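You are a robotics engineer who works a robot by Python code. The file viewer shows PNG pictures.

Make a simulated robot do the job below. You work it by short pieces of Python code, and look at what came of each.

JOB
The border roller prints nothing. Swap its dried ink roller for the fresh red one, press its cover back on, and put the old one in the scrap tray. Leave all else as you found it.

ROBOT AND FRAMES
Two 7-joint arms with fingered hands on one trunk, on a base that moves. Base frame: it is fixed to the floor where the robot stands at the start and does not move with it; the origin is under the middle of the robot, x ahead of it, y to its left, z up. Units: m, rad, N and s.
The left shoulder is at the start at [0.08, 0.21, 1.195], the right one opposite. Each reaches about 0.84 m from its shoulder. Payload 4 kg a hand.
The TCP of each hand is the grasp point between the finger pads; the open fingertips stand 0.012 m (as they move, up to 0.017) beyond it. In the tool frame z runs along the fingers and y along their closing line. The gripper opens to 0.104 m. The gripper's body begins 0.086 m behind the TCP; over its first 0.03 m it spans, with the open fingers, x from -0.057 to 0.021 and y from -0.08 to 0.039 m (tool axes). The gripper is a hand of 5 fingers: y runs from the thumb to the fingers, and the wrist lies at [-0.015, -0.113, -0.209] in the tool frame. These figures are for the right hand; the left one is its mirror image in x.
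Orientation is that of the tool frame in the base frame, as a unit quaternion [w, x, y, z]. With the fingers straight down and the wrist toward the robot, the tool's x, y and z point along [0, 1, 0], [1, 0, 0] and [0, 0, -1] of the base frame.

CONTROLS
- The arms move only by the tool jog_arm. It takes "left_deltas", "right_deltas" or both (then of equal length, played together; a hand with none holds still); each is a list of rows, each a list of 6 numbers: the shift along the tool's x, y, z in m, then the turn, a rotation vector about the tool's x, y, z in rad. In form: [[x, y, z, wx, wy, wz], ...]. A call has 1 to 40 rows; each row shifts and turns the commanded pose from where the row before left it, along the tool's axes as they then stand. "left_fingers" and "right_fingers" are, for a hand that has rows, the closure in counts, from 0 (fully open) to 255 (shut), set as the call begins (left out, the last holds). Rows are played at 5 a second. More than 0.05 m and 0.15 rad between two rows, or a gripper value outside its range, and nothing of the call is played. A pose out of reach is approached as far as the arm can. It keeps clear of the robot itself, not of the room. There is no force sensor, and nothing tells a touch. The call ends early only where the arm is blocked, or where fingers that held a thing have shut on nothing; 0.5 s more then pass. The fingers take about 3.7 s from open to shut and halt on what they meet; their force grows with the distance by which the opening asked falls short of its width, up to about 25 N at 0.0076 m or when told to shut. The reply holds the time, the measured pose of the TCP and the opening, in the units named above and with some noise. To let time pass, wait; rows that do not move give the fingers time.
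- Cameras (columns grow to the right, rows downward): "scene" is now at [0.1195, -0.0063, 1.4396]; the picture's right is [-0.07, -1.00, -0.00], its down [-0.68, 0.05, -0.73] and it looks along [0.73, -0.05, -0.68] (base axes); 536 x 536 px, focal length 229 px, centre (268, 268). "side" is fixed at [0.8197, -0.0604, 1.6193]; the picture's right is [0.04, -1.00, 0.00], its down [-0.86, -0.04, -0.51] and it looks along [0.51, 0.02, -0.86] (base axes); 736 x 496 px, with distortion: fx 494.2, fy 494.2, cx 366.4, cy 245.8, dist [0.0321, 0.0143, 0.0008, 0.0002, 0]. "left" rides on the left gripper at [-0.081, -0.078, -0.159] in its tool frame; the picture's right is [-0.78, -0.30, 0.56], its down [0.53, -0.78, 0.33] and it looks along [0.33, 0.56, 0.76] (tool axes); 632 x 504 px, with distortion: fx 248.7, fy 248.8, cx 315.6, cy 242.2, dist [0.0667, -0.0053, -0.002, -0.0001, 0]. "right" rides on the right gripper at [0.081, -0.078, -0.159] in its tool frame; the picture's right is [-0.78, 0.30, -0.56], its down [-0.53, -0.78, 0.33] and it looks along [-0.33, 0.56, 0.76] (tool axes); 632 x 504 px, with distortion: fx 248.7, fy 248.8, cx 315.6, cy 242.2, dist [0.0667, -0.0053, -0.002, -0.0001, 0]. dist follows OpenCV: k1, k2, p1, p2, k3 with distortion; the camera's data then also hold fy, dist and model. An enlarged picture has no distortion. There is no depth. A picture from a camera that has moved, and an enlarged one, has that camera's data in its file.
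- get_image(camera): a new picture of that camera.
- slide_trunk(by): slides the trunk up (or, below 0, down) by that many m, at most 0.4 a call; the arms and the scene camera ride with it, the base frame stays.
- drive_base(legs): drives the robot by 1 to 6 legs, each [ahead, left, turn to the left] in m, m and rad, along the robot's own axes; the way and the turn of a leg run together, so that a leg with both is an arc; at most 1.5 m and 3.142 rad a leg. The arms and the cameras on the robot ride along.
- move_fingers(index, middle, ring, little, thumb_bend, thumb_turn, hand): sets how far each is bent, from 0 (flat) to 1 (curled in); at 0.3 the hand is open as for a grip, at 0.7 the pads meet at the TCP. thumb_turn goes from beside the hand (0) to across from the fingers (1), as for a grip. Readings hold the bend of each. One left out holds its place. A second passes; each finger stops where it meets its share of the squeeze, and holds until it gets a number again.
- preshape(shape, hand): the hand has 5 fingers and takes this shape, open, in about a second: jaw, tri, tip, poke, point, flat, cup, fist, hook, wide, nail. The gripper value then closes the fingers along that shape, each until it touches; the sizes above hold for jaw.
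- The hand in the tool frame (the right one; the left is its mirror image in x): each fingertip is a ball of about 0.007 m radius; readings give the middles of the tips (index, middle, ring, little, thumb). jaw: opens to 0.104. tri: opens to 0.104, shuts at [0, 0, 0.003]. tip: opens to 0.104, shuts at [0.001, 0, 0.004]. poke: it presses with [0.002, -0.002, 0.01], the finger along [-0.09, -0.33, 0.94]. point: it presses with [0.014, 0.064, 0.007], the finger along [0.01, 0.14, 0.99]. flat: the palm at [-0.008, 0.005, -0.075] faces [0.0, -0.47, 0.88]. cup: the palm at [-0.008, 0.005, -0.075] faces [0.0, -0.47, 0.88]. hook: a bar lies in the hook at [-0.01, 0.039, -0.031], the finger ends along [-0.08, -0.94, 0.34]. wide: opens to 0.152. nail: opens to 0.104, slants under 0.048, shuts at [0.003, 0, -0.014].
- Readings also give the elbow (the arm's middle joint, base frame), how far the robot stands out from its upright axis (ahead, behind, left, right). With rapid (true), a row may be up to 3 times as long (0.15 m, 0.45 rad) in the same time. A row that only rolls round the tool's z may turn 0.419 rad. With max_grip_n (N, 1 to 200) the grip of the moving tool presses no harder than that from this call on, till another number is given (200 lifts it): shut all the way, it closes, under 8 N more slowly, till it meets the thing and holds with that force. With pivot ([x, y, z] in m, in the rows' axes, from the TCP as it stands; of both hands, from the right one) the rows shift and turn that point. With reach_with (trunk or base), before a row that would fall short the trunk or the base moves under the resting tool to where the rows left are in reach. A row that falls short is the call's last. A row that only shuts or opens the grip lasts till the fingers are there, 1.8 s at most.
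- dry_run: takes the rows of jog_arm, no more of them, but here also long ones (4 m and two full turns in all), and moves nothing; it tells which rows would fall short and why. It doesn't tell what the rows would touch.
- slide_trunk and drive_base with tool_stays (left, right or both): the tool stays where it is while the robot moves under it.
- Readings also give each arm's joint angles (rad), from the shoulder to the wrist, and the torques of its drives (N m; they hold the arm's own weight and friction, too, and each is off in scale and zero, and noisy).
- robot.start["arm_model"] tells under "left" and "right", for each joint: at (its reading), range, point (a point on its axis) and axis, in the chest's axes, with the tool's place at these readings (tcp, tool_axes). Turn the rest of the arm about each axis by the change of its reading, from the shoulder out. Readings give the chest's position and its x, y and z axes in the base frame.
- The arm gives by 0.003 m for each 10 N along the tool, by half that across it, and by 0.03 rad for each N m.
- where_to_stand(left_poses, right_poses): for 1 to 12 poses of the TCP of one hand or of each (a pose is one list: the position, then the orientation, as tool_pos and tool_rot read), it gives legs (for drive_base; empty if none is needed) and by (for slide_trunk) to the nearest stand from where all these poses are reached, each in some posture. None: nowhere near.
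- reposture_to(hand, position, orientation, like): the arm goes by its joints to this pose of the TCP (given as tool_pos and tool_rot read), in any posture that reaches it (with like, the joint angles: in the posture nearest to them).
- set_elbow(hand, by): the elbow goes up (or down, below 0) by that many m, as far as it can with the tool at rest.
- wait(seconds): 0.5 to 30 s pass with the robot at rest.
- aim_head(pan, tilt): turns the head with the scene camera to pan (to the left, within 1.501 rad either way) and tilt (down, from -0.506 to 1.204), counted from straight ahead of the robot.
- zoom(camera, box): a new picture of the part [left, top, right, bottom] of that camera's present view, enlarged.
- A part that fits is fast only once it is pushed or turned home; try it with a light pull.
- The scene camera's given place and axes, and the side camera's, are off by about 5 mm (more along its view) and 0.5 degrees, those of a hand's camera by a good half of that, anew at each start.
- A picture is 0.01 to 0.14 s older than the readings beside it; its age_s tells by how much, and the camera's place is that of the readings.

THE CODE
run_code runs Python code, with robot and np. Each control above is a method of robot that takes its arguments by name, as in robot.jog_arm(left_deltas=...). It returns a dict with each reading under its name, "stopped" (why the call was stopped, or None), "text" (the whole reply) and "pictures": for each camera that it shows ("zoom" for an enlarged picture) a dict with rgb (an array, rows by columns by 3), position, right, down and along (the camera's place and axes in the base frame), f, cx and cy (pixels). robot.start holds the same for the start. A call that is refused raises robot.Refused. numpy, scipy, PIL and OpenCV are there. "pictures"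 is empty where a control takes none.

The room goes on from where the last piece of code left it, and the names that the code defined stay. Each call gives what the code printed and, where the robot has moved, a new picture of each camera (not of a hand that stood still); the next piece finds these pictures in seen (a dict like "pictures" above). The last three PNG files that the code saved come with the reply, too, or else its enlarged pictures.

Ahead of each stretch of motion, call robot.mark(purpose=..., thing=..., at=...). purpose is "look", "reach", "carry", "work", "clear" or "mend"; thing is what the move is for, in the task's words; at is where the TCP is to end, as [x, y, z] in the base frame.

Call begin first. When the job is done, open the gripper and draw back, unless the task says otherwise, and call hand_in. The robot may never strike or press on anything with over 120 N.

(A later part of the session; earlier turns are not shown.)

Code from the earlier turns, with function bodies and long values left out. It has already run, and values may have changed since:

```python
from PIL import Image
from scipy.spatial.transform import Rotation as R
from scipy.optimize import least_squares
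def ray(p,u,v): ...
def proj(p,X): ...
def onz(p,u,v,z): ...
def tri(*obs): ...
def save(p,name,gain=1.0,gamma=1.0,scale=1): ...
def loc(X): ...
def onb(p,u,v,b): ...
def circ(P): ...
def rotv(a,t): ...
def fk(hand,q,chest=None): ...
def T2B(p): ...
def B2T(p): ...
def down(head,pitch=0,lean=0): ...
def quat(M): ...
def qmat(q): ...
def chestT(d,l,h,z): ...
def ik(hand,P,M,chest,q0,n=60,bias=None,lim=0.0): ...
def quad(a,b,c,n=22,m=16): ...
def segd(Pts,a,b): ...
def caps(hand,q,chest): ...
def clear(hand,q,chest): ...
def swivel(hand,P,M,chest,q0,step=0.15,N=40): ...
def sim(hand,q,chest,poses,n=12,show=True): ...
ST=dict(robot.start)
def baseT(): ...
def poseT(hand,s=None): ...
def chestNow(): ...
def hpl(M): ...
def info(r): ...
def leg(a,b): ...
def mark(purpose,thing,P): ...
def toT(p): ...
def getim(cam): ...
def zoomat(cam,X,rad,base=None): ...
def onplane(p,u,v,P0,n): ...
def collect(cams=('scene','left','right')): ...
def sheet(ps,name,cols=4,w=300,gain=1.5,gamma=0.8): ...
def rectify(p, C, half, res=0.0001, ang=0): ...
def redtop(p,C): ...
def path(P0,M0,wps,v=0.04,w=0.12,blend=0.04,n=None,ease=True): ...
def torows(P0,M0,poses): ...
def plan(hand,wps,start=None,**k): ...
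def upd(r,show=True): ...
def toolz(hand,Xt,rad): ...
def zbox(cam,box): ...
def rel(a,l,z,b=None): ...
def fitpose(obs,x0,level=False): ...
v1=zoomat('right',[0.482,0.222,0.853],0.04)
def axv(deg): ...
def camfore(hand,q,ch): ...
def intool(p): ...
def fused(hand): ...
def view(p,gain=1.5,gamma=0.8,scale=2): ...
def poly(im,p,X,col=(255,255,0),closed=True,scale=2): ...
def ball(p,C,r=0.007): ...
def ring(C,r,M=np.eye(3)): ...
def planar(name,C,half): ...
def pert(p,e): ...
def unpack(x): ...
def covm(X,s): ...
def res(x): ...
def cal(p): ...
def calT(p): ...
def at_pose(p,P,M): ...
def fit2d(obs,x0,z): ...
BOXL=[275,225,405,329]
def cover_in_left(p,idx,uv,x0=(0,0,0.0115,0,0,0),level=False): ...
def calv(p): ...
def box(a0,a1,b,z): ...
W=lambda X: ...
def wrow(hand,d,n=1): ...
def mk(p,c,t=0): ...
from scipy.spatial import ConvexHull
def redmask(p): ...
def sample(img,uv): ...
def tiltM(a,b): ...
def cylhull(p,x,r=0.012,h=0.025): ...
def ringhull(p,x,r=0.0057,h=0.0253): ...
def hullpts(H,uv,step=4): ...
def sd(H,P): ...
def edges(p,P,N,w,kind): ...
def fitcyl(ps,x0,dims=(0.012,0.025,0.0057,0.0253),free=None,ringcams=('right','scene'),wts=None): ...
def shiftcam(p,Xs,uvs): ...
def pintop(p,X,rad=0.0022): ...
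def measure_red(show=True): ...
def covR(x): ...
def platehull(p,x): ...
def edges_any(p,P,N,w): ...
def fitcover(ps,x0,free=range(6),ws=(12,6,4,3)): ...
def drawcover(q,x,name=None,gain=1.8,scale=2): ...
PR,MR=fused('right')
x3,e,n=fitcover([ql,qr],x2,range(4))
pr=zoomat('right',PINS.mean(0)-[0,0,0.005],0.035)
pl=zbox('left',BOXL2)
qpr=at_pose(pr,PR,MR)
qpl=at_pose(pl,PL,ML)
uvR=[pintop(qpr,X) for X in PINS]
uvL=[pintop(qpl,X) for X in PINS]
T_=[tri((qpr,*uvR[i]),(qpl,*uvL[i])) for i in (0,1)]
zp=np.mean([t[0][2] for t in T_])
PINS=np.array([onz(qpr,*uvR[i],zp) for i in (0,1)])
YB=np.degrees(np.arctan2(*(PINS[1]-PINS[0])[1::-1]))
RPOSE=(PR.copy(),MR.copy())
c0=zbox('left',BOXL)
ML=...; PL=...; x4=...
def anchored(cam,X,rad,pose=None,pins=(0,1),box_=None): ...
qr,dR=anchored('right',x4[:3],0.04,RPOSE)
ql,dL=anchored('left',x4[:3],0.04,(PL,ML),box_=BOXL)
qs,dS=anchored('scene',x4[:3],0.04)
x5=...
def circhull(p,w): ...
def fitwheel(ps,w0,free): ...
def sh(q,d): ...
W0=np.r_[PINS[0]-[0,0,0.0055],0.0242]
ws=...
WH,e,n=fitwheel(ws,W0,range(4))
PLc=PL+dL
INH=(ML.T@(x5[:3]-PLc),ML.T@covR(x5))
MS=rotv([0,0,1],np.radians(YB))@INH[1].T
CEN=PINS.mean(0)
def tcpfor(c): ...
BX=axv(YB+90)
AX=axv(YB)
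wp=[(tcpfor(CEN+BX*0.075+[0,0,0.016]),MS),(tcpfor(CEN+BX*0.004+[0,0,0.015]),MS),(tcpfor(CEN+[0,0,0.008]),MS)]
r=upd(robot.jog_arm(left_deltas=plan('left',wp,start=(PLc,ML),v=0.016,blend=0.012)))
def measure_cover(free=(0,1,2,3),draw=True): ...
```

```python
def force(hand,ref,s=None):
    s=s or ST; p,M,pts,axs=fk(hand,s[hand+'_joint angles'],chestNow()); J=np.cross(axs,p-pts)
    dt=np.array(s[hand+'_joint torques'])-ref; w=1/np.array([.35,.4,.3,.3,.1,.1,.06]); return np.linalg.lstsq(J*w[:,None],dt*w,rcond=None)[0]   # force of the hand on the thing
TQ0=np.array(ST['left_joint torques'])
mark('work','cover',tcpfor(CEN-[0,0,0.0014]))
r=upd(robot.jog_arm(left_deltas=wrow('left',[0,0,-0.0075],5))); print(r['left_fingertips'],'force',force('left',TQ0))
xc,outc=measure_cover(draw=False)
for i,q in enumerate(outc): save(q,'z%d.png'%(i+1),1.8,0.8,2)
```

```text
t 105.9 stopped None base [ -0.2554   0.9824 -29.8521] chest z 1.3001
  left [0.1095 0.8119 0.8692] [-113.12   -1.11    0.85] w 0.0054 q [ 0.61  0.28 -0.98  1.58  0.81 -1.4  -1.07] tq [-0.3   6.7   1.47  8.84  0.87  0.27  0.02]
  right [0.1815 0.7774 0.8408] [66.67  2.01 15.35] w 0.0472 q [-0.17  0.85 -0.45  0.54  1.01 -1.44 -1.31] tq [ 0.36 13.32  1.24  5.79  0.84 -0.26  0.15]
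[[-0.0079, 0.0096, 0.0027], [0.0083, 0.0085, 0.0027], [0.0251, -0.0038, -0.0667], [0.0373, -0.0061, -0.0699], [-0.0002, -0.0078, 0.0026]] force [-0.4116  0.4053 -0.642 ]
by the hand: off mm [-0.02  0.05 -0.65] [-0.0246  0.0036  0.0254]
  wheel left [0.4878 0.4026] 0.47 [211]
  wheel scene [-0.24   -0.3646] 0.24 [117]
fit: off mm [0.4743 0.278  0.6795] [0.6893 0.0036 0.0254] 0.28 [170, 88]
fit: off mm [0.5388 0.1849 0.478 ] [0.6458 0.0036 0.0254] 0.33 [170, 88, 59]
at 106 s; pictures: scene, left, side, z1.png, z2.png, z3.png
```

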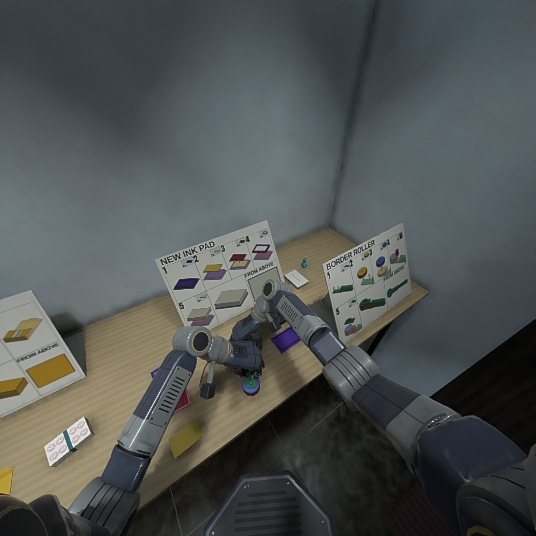

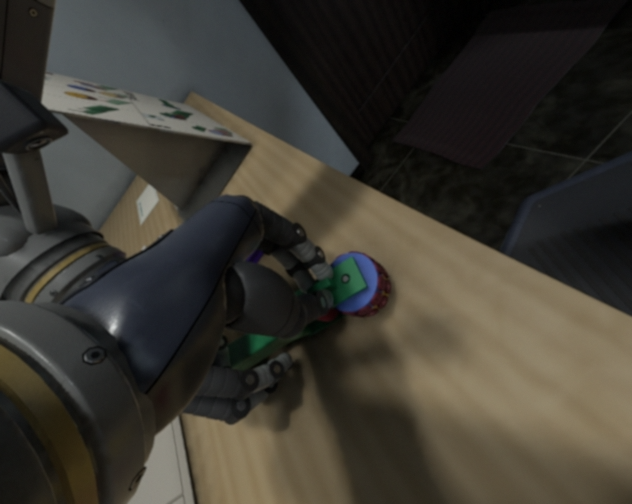

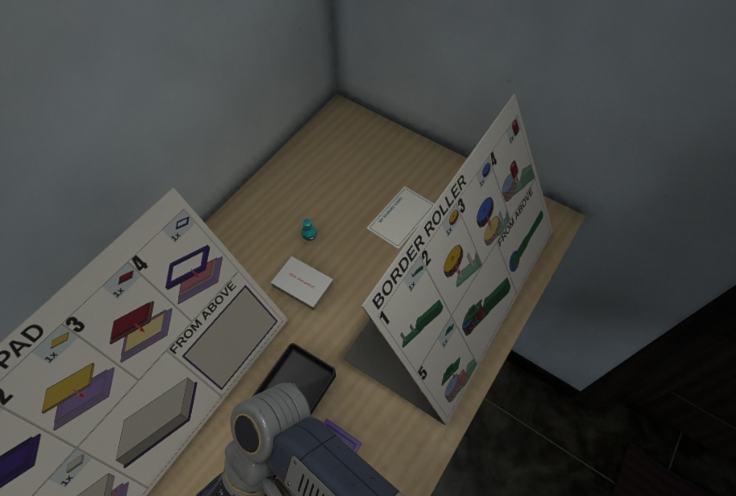

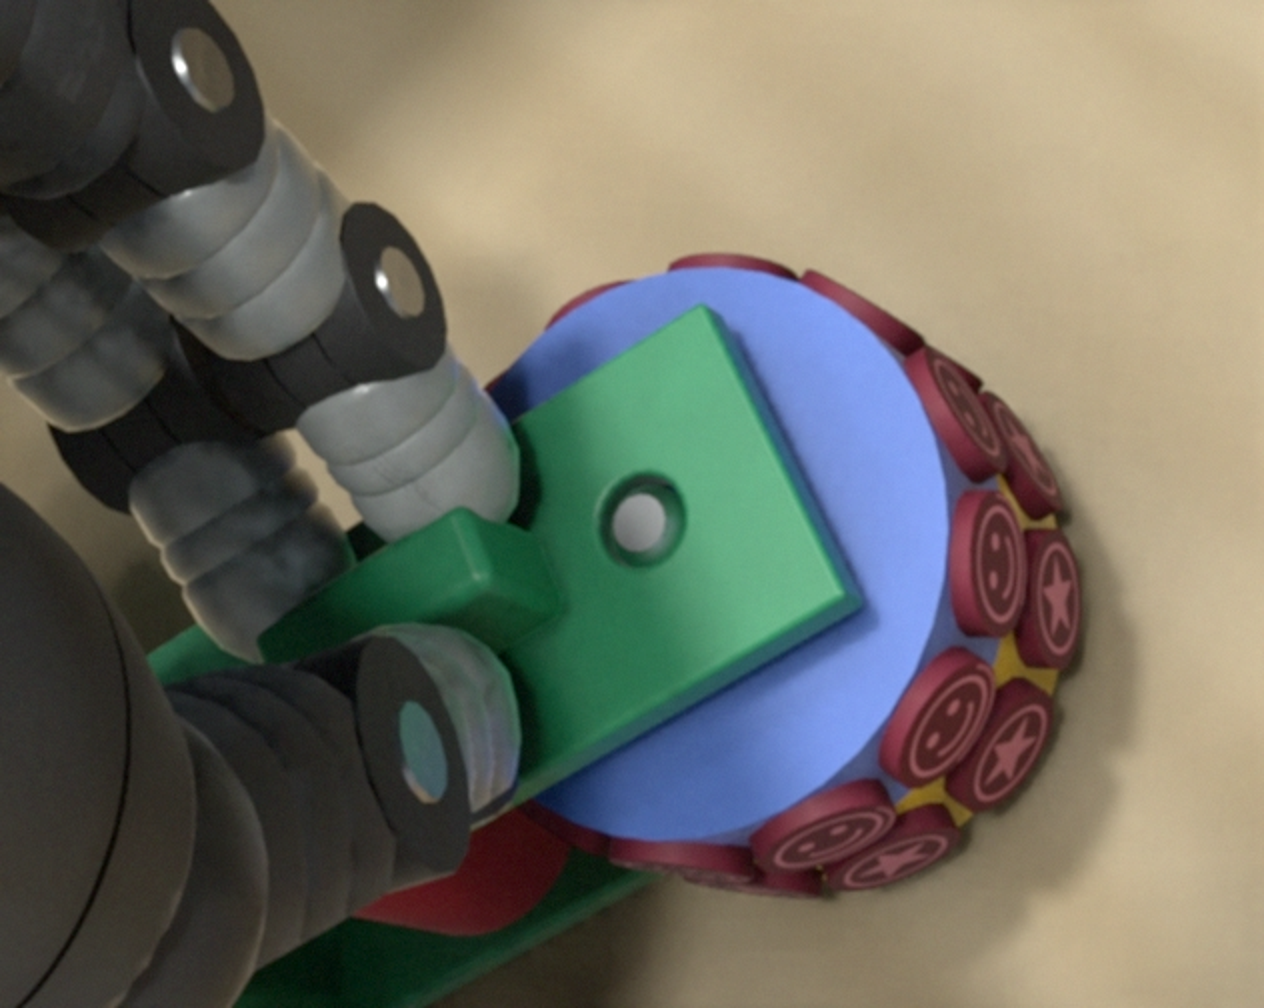

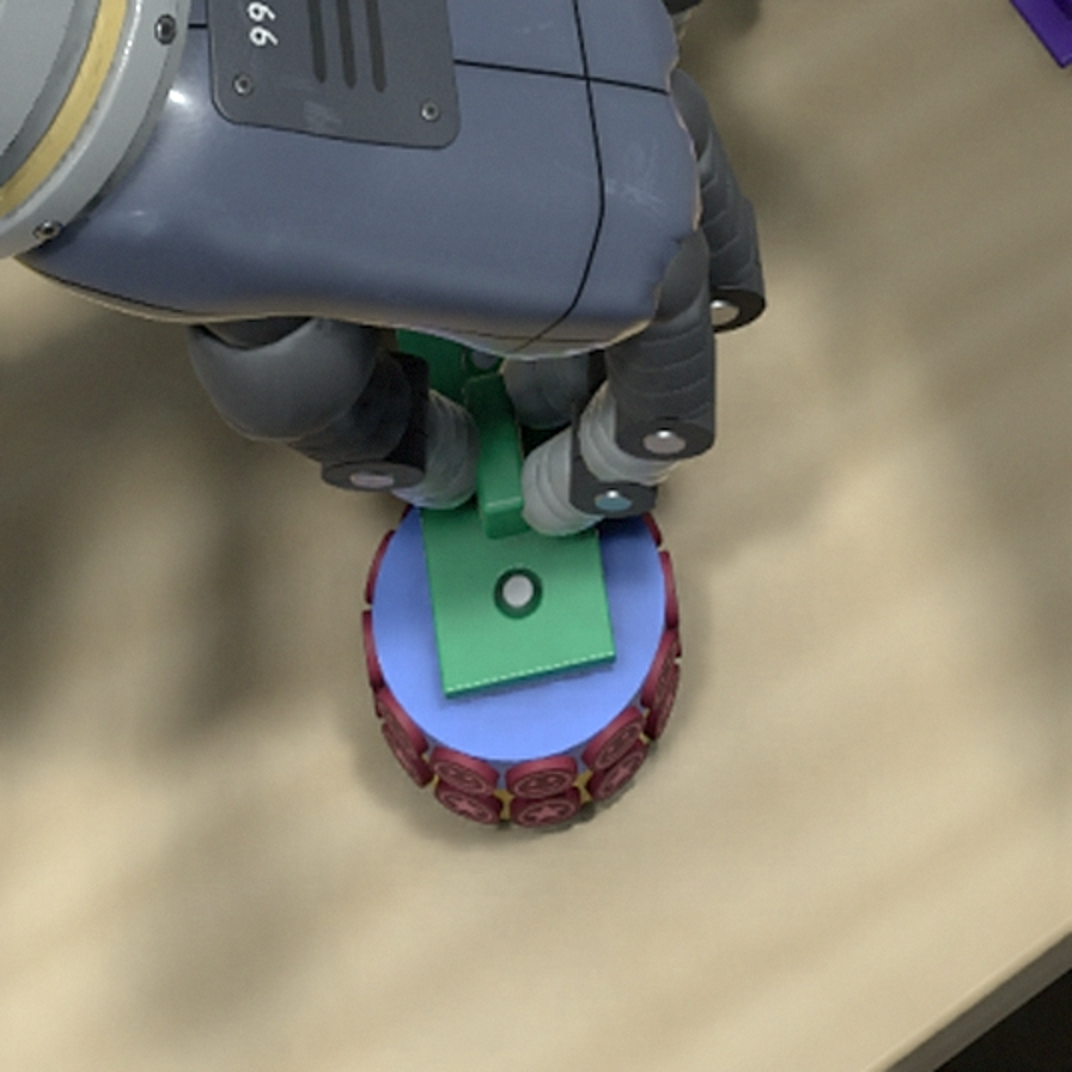

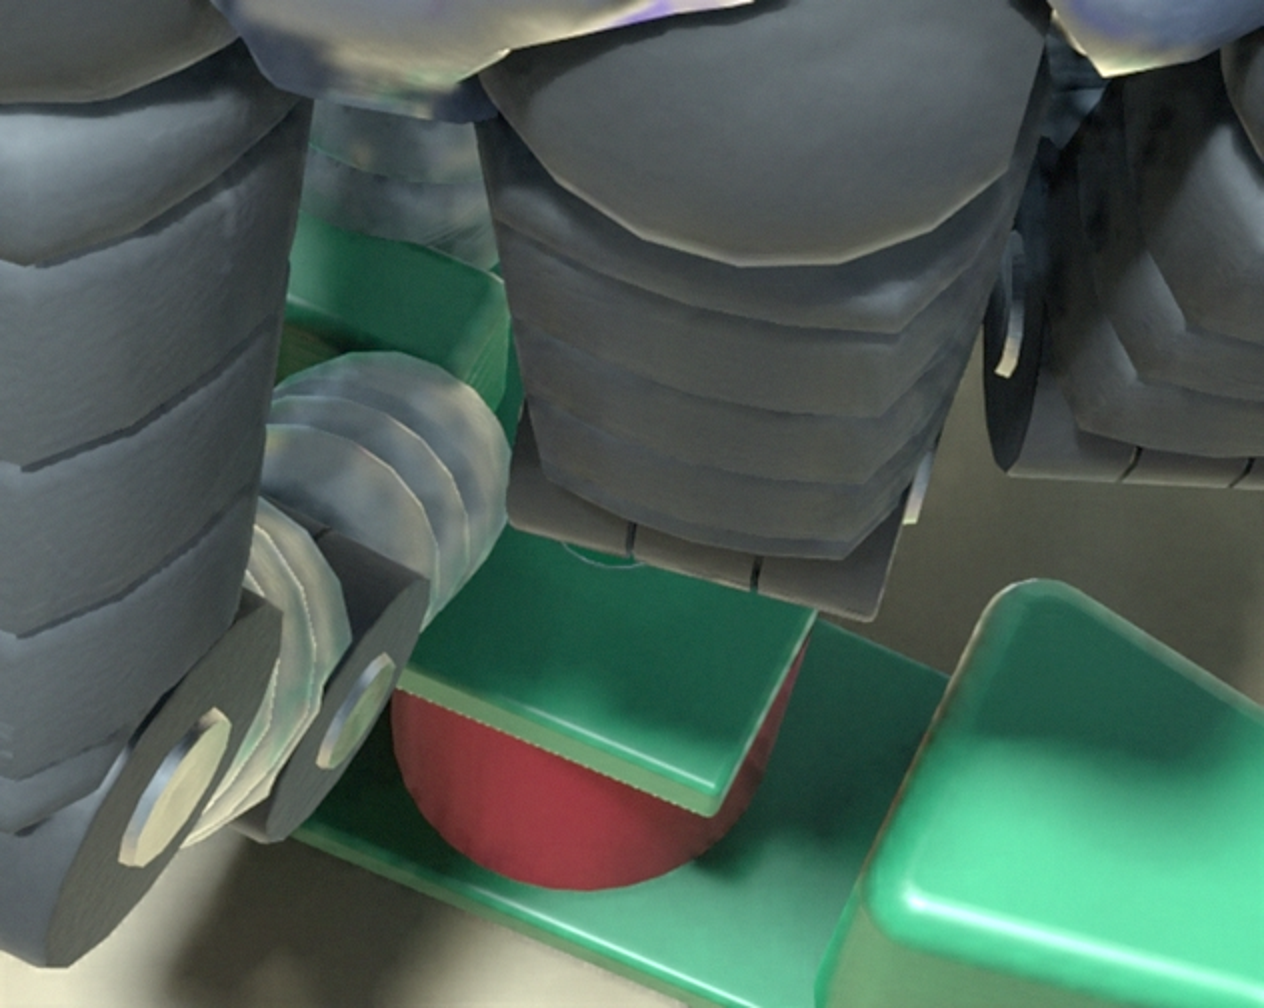

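```python
BH=[315,255,375,303]
h0=zbox('left',BH)
r=upd(robot.jog_arm(left_deltas=wrow('left',[0,0,-0.006],4))); print(r['left_fingertips'],'force',force('left',TQ0))
h1=zbox('left',BH); save(np.hstack([h0['rgb'],h1['rgb']]),'z1.png',1.8,0.8)
vp=zbox('left',BOXL); save(vp,'z2.png',1.8,0.8,2)
save(zoomat('right',PINS[1],0.025),'z3.png',1.8,0.8,2)
```

```text
t 106.9 stopped None base [ -0.2554   0.9824 -29.8521] chest z 1.2999
  left [0.1096 0.8118 0.868 ] [-112.98   -0.93    0.66] w 0.0055 q [ 0.61  0.28 -0.98  1.57  0.81 -1.39 -1.08] tq [-1.08  4.86  0.54  4.74  0.16  0.54 -0.23]
  right [0.1811 0.7777 0.841 ] [66.67  2.01 15.35] w 0.0472 q [-0.17  0.85 -0.45  0.54  1.01 -1.44 -1.31] tq [ 0.12 13.87  1.61  5.99  0.89 -0.2   0.09]
[[-0.0079, 0.0096, 0.0027], [0.0083, 0.0085, 0.0027], [0.0251, -0.0038, -0.0667], [0.0373, -0.0061, -0.0699], [-0.0002, -0.0078, 0.0026]] force [ -0.0408  -4.4863 -13.5206]
at 107 s; pictures: scene, side, z1.png, z2.png, z3.png
```

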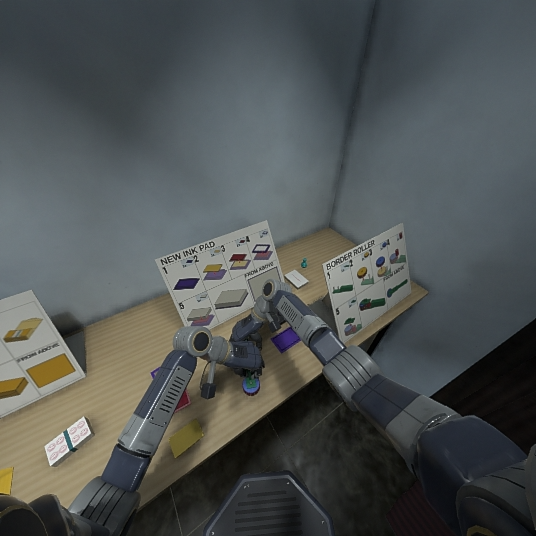

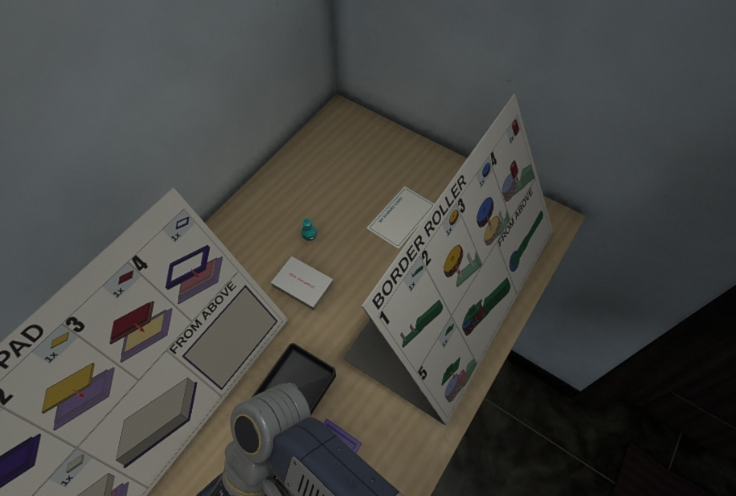

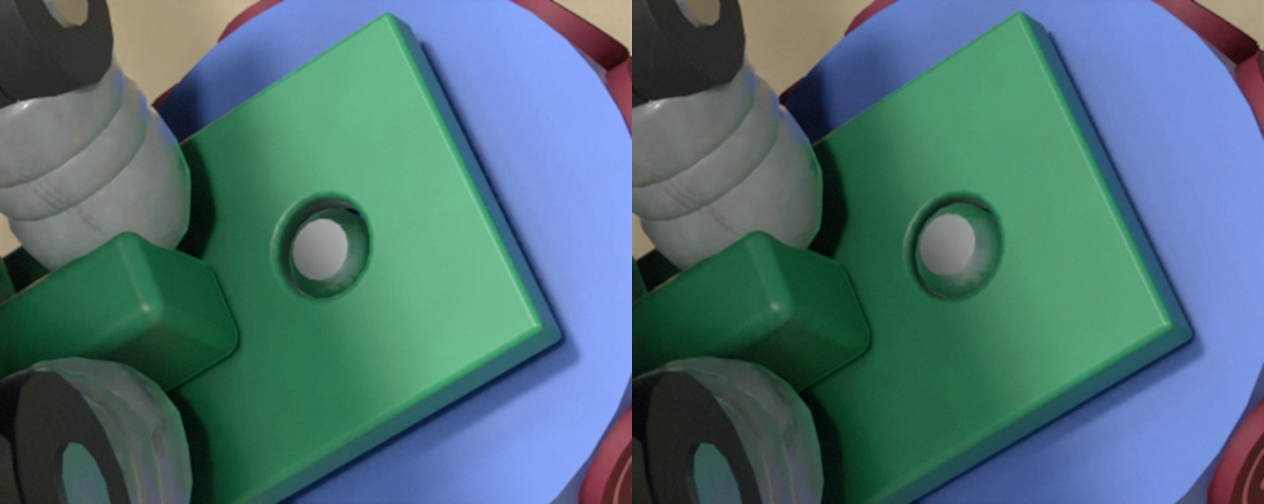

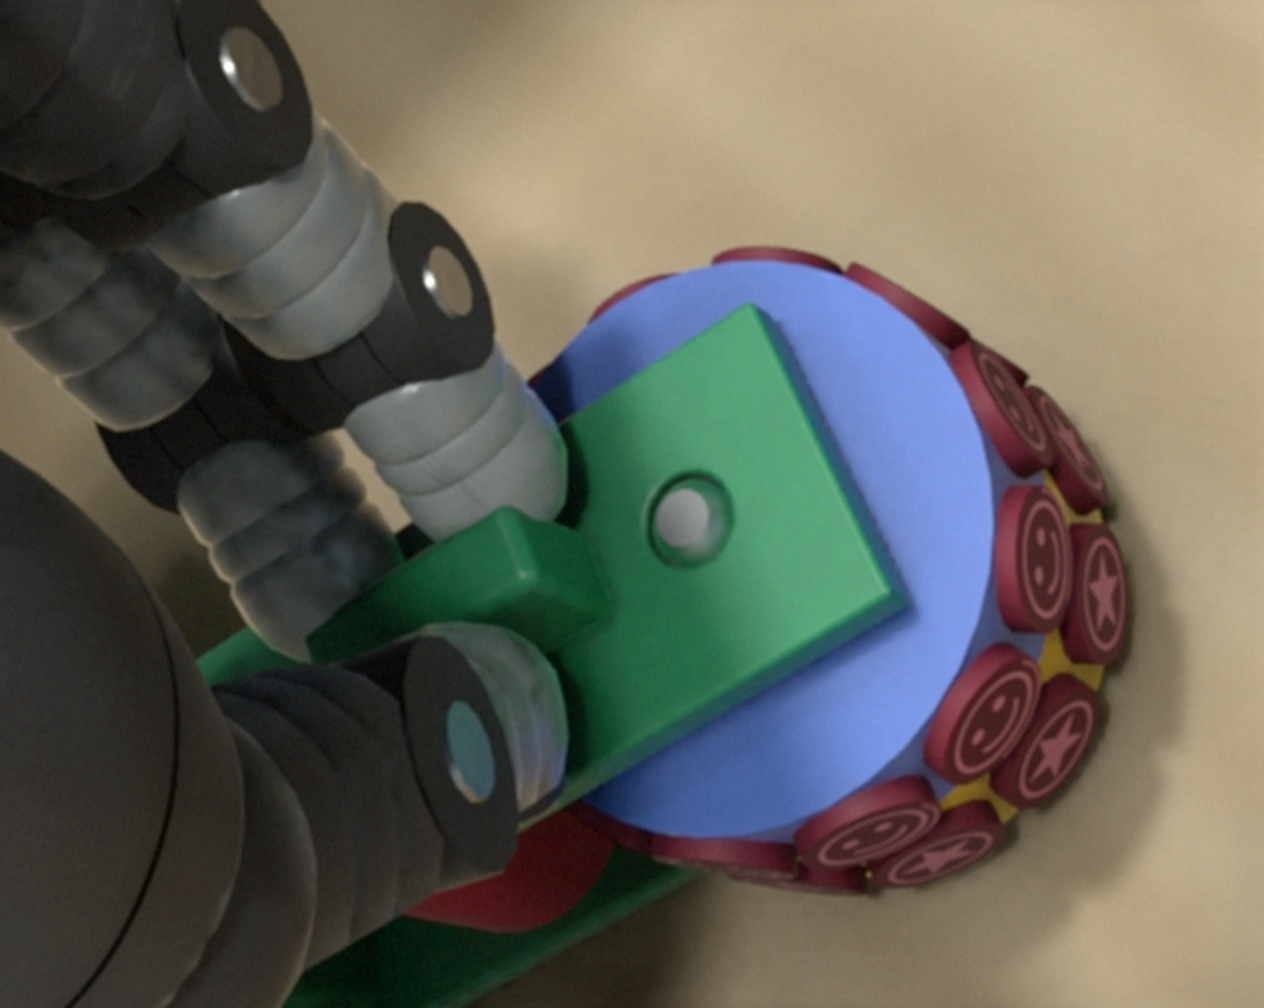

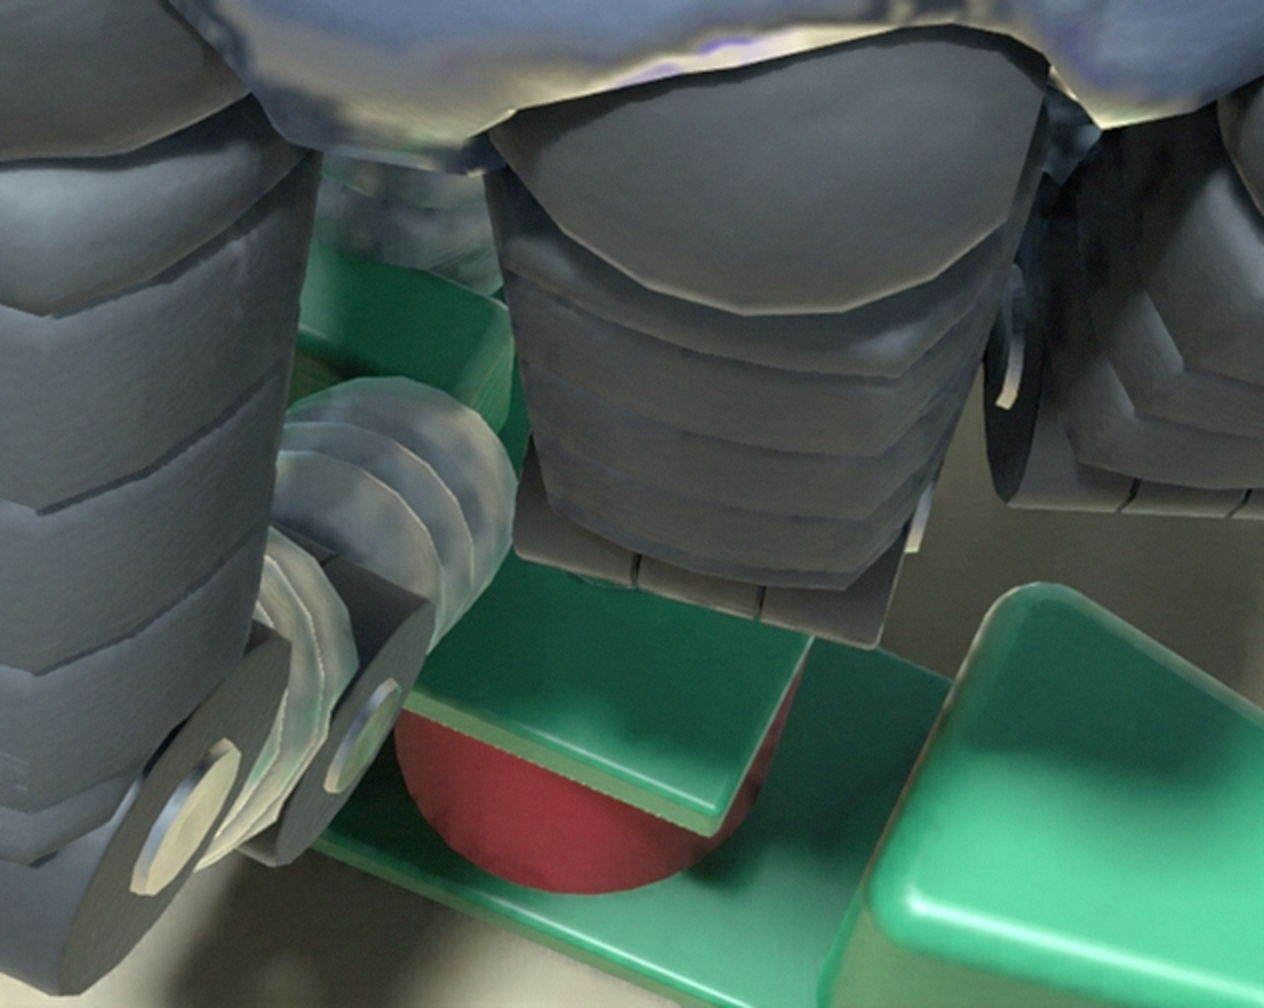

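```python
r=upd(robot.jog_arm(left_deltas=wrow('left',[0,0,0.0095],6))); print(r['left_fingertips'],'force',force('left',TQ0))
h2=zbox('left',BH); save(np.hstack([h1['rgb'],h2['rgb']]),'z1.png',1.8,0.8)
vp2=zbox('left',BOXL); save(vp2,'z2.png',1.8,0.8,2)
save(zoomat('right',PINS[1],0.025),'z3.png',1.8,0.8,2)
```

```text
t 108.5 stopped None base [ -0.2554   0.9824 -29.8521] chest z 1.3003
  left [0.109  0.8113 0.8718] [-112.98   -1.01    0.52] w 0.0055 q [ 0.61  0.29 -0.98  1.59  0.81 -1.4  -1.06] tq [ 0.08  8.1   1.78  9.19  1.14  0.52 -0.04]
  right [0.1815 0.7774 0.8409] [66.67  2.01 15.35] w 0.0472 q [-0.17  0.85 -0.45  0.55  1.01 -1.44 -1.31] tq [ 0.37 13.33  1.35  5.98  0.84 -0.19  0.09]
[[-0.0079, 0.0096, 0.0027], [0.0083, 0.0085, 0.0027], [0.0251, -0.0038, -0.0667], [0.0373, -0.0061, -0.0699], [0.0016, -0.0088, 0.0033]] force [0.3312 0.1413 1.7104]
at 109 s; pictures: scene, left, side, z1.png, z2.png, z3.png
```

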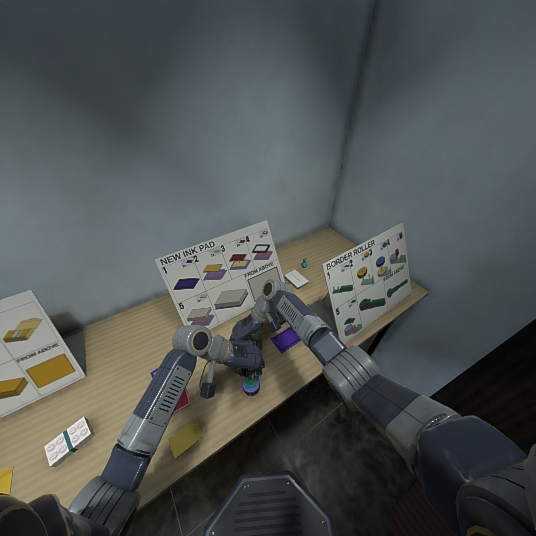

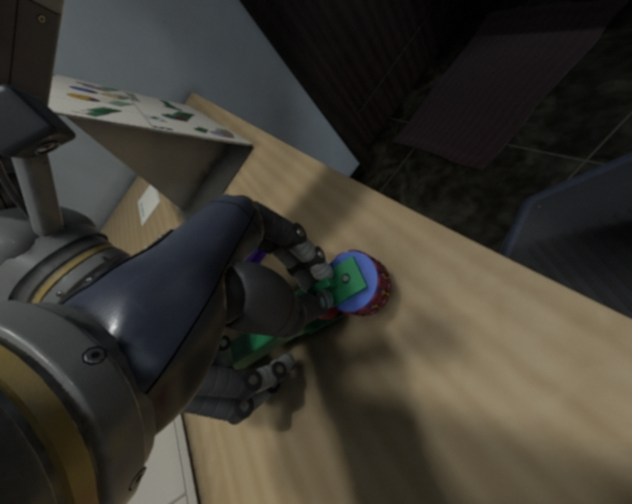

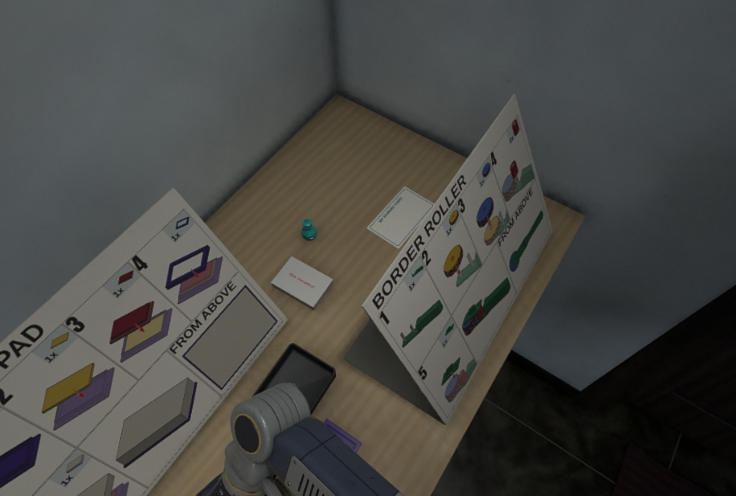

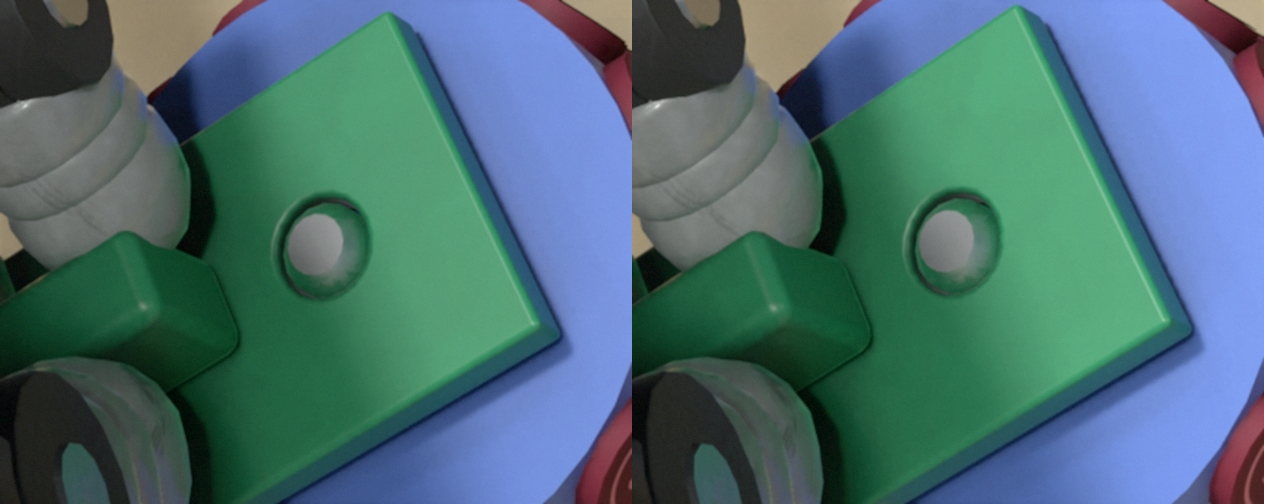

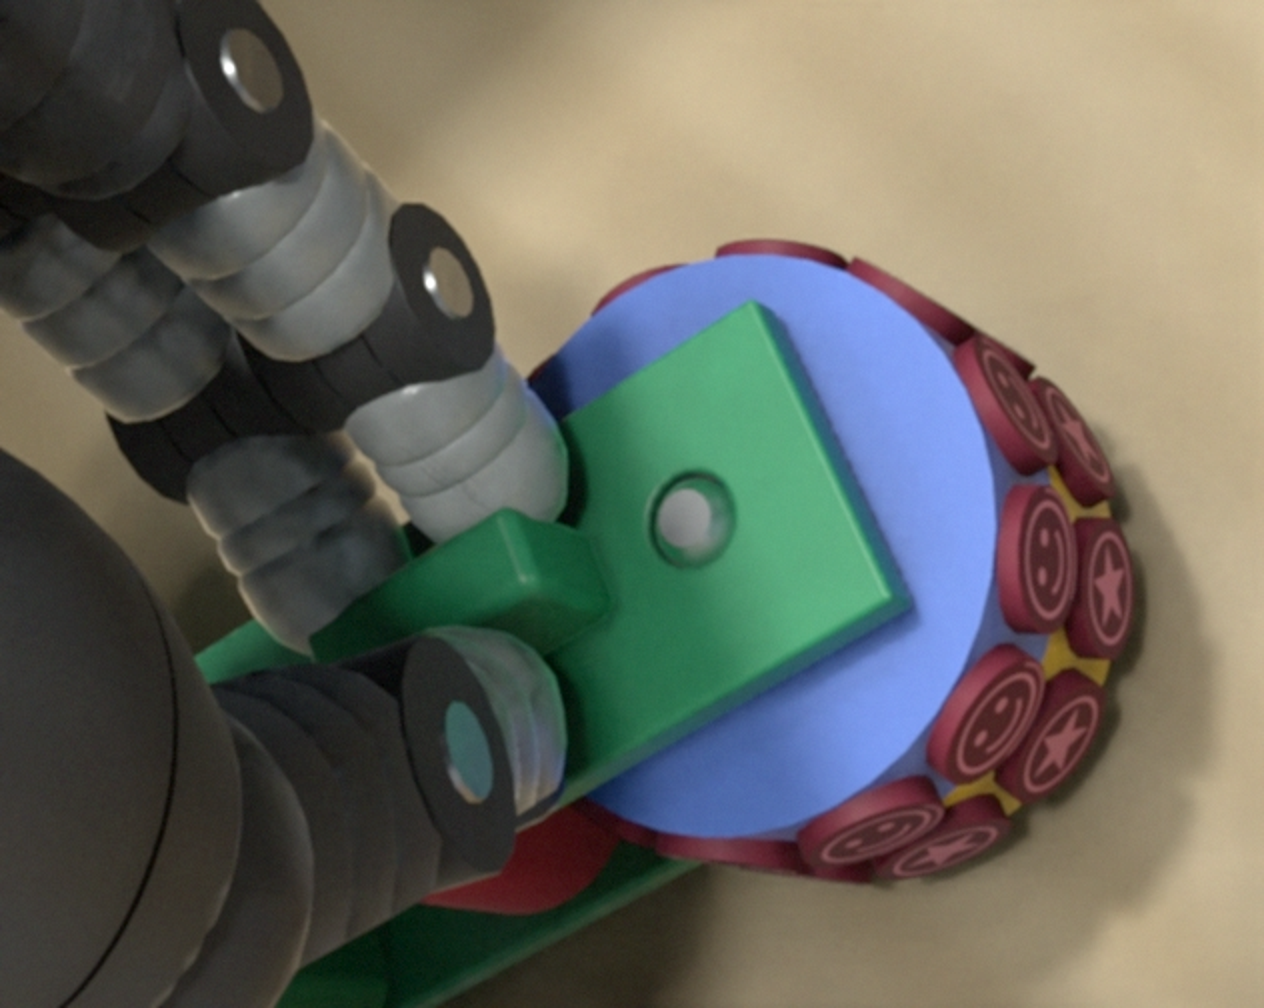

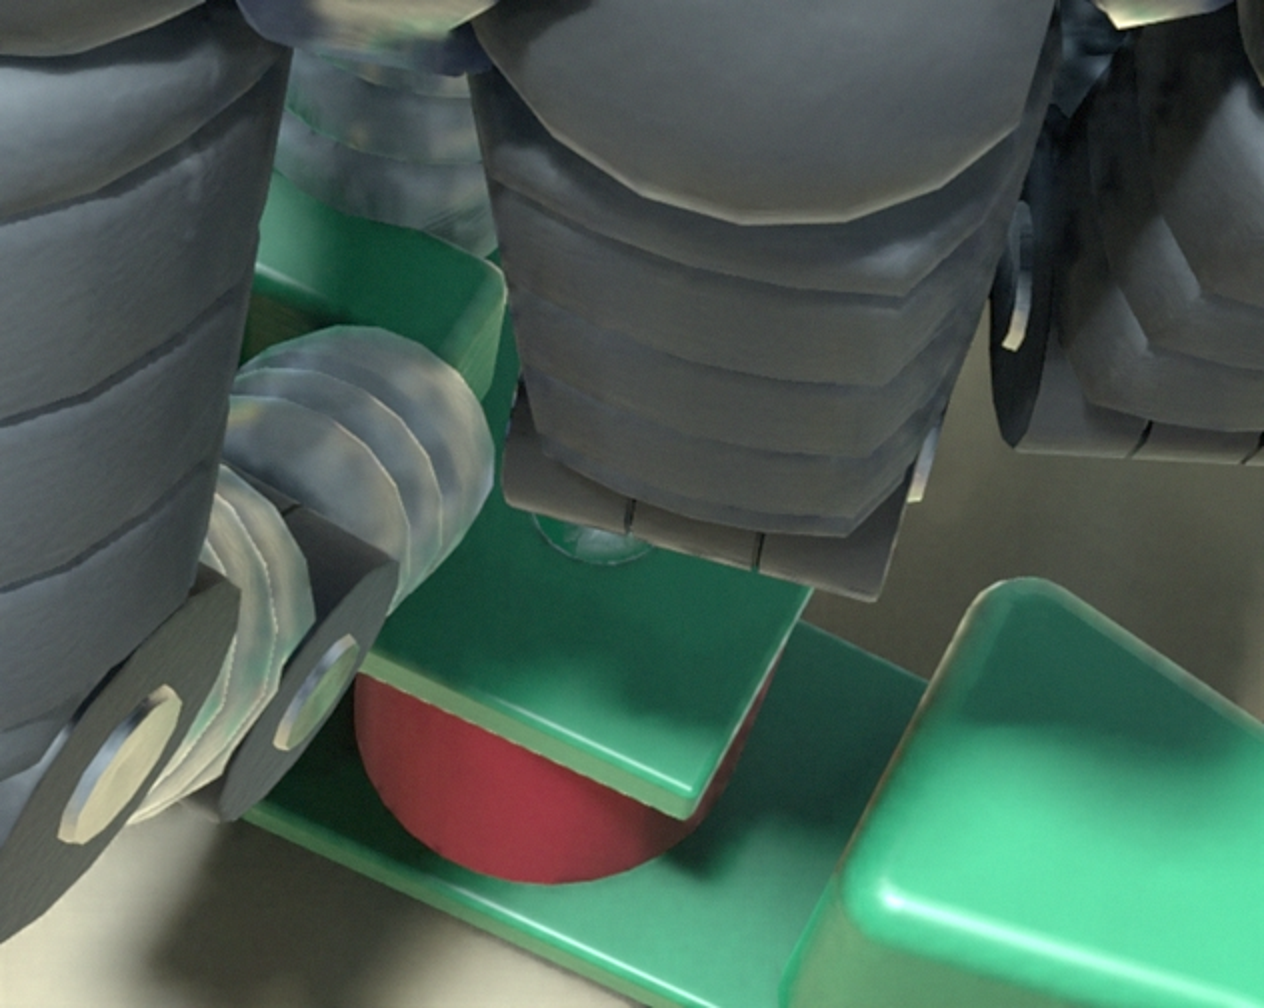

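```python
r=upd(robot.jog_arm(left_deltas=wrow('left',[0,0,-0.0042],3)),False); print('force',force('left',TQ0),poseT('left')[0])
hb=baseT()[2]; PARK=rel(0.44,0.23,0.985)
mark('clear','cover',PARK)
r=upd(robot.jog_arm(left_deltas=[[0]*6],left_fingers=195),False)
PL,ML=fused('left')
rl=plan('left',[(PL+[0,0,0.03],ML),(PL+BX*0.09+[0,0,0.075],down(hb-88)),(PARK,down(hb-80))],start=(PL,ML),v=0.028)
PR,MR=fused('right'); G3=PINS[1]+AX*0.039; G3[2]=0.8385; MG3=down(YB+90,2)
rr=plan('right',[(G3,MG3)],start=(PR,MR),v=0.012,w=0.1); rr=[[0]*6]*(len(rl)-len(rr)+1)+rr; rl+=[[0]*6]
r=upd(robot.jog_arm(left_deltas=rl,right_deltas=rr,left_fingers=120))
PR,MR=fused('right'); v2=zoomat('right',CEN,0.04); q=at_pose(v2,PR,MR); save(v2,'z1.png',1.5,0.8,2)
pp=np.array([onz(q,*pintop(q,X),0.8545) for X in PINS]); print(pp,np.degrees(np.arctan2(*(pp[1]-pp[0])[1::-1])),MR.T@(pp[1]-PR))
v3=zoomat('left',CEN-[0,0,0.01],0.04)
if v3 is not None: save(v3,'z2.png',1.8,0.8,2)
save(v1,'z3.png',1.5,0.8,2)
```

```text
force [ 0.1329 -0.7346 -0.4128] [0.1091 0.8113 0.8682]
t 114.1 stopped None base [ -0.2554   0.9824 -29.8521] chest z 1.3015
  left [0.2407 0.9649 0.9831] [-109.6    -0.32   -0.11] w 0.0521 q [ 0.88  0.61 -0.72  1.58  1.11 -1.85 -1.19] tq [-0.15 11.43  2.3   7.22  0.85  0.34  0.  ]
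  right [0.1633 0.79   0.839 ] [66.92  1.92  0.01] w 0.0472 q [-0.05  0.56 -0.52  1.06  0.84 -1.35 -1.27] tq [-0.04 10.91  1.32  6.38  0.85  0.15  0.09]
[[0.0918 0.8185 0.8545]
 [0.1267 0.802  0.8545]] -25.321231368393686 [ 0.0381 -0.0028 -0.0157]
at 114 s; pictures: scene, right, left, side, z1.png, z2.png, z3.png
```

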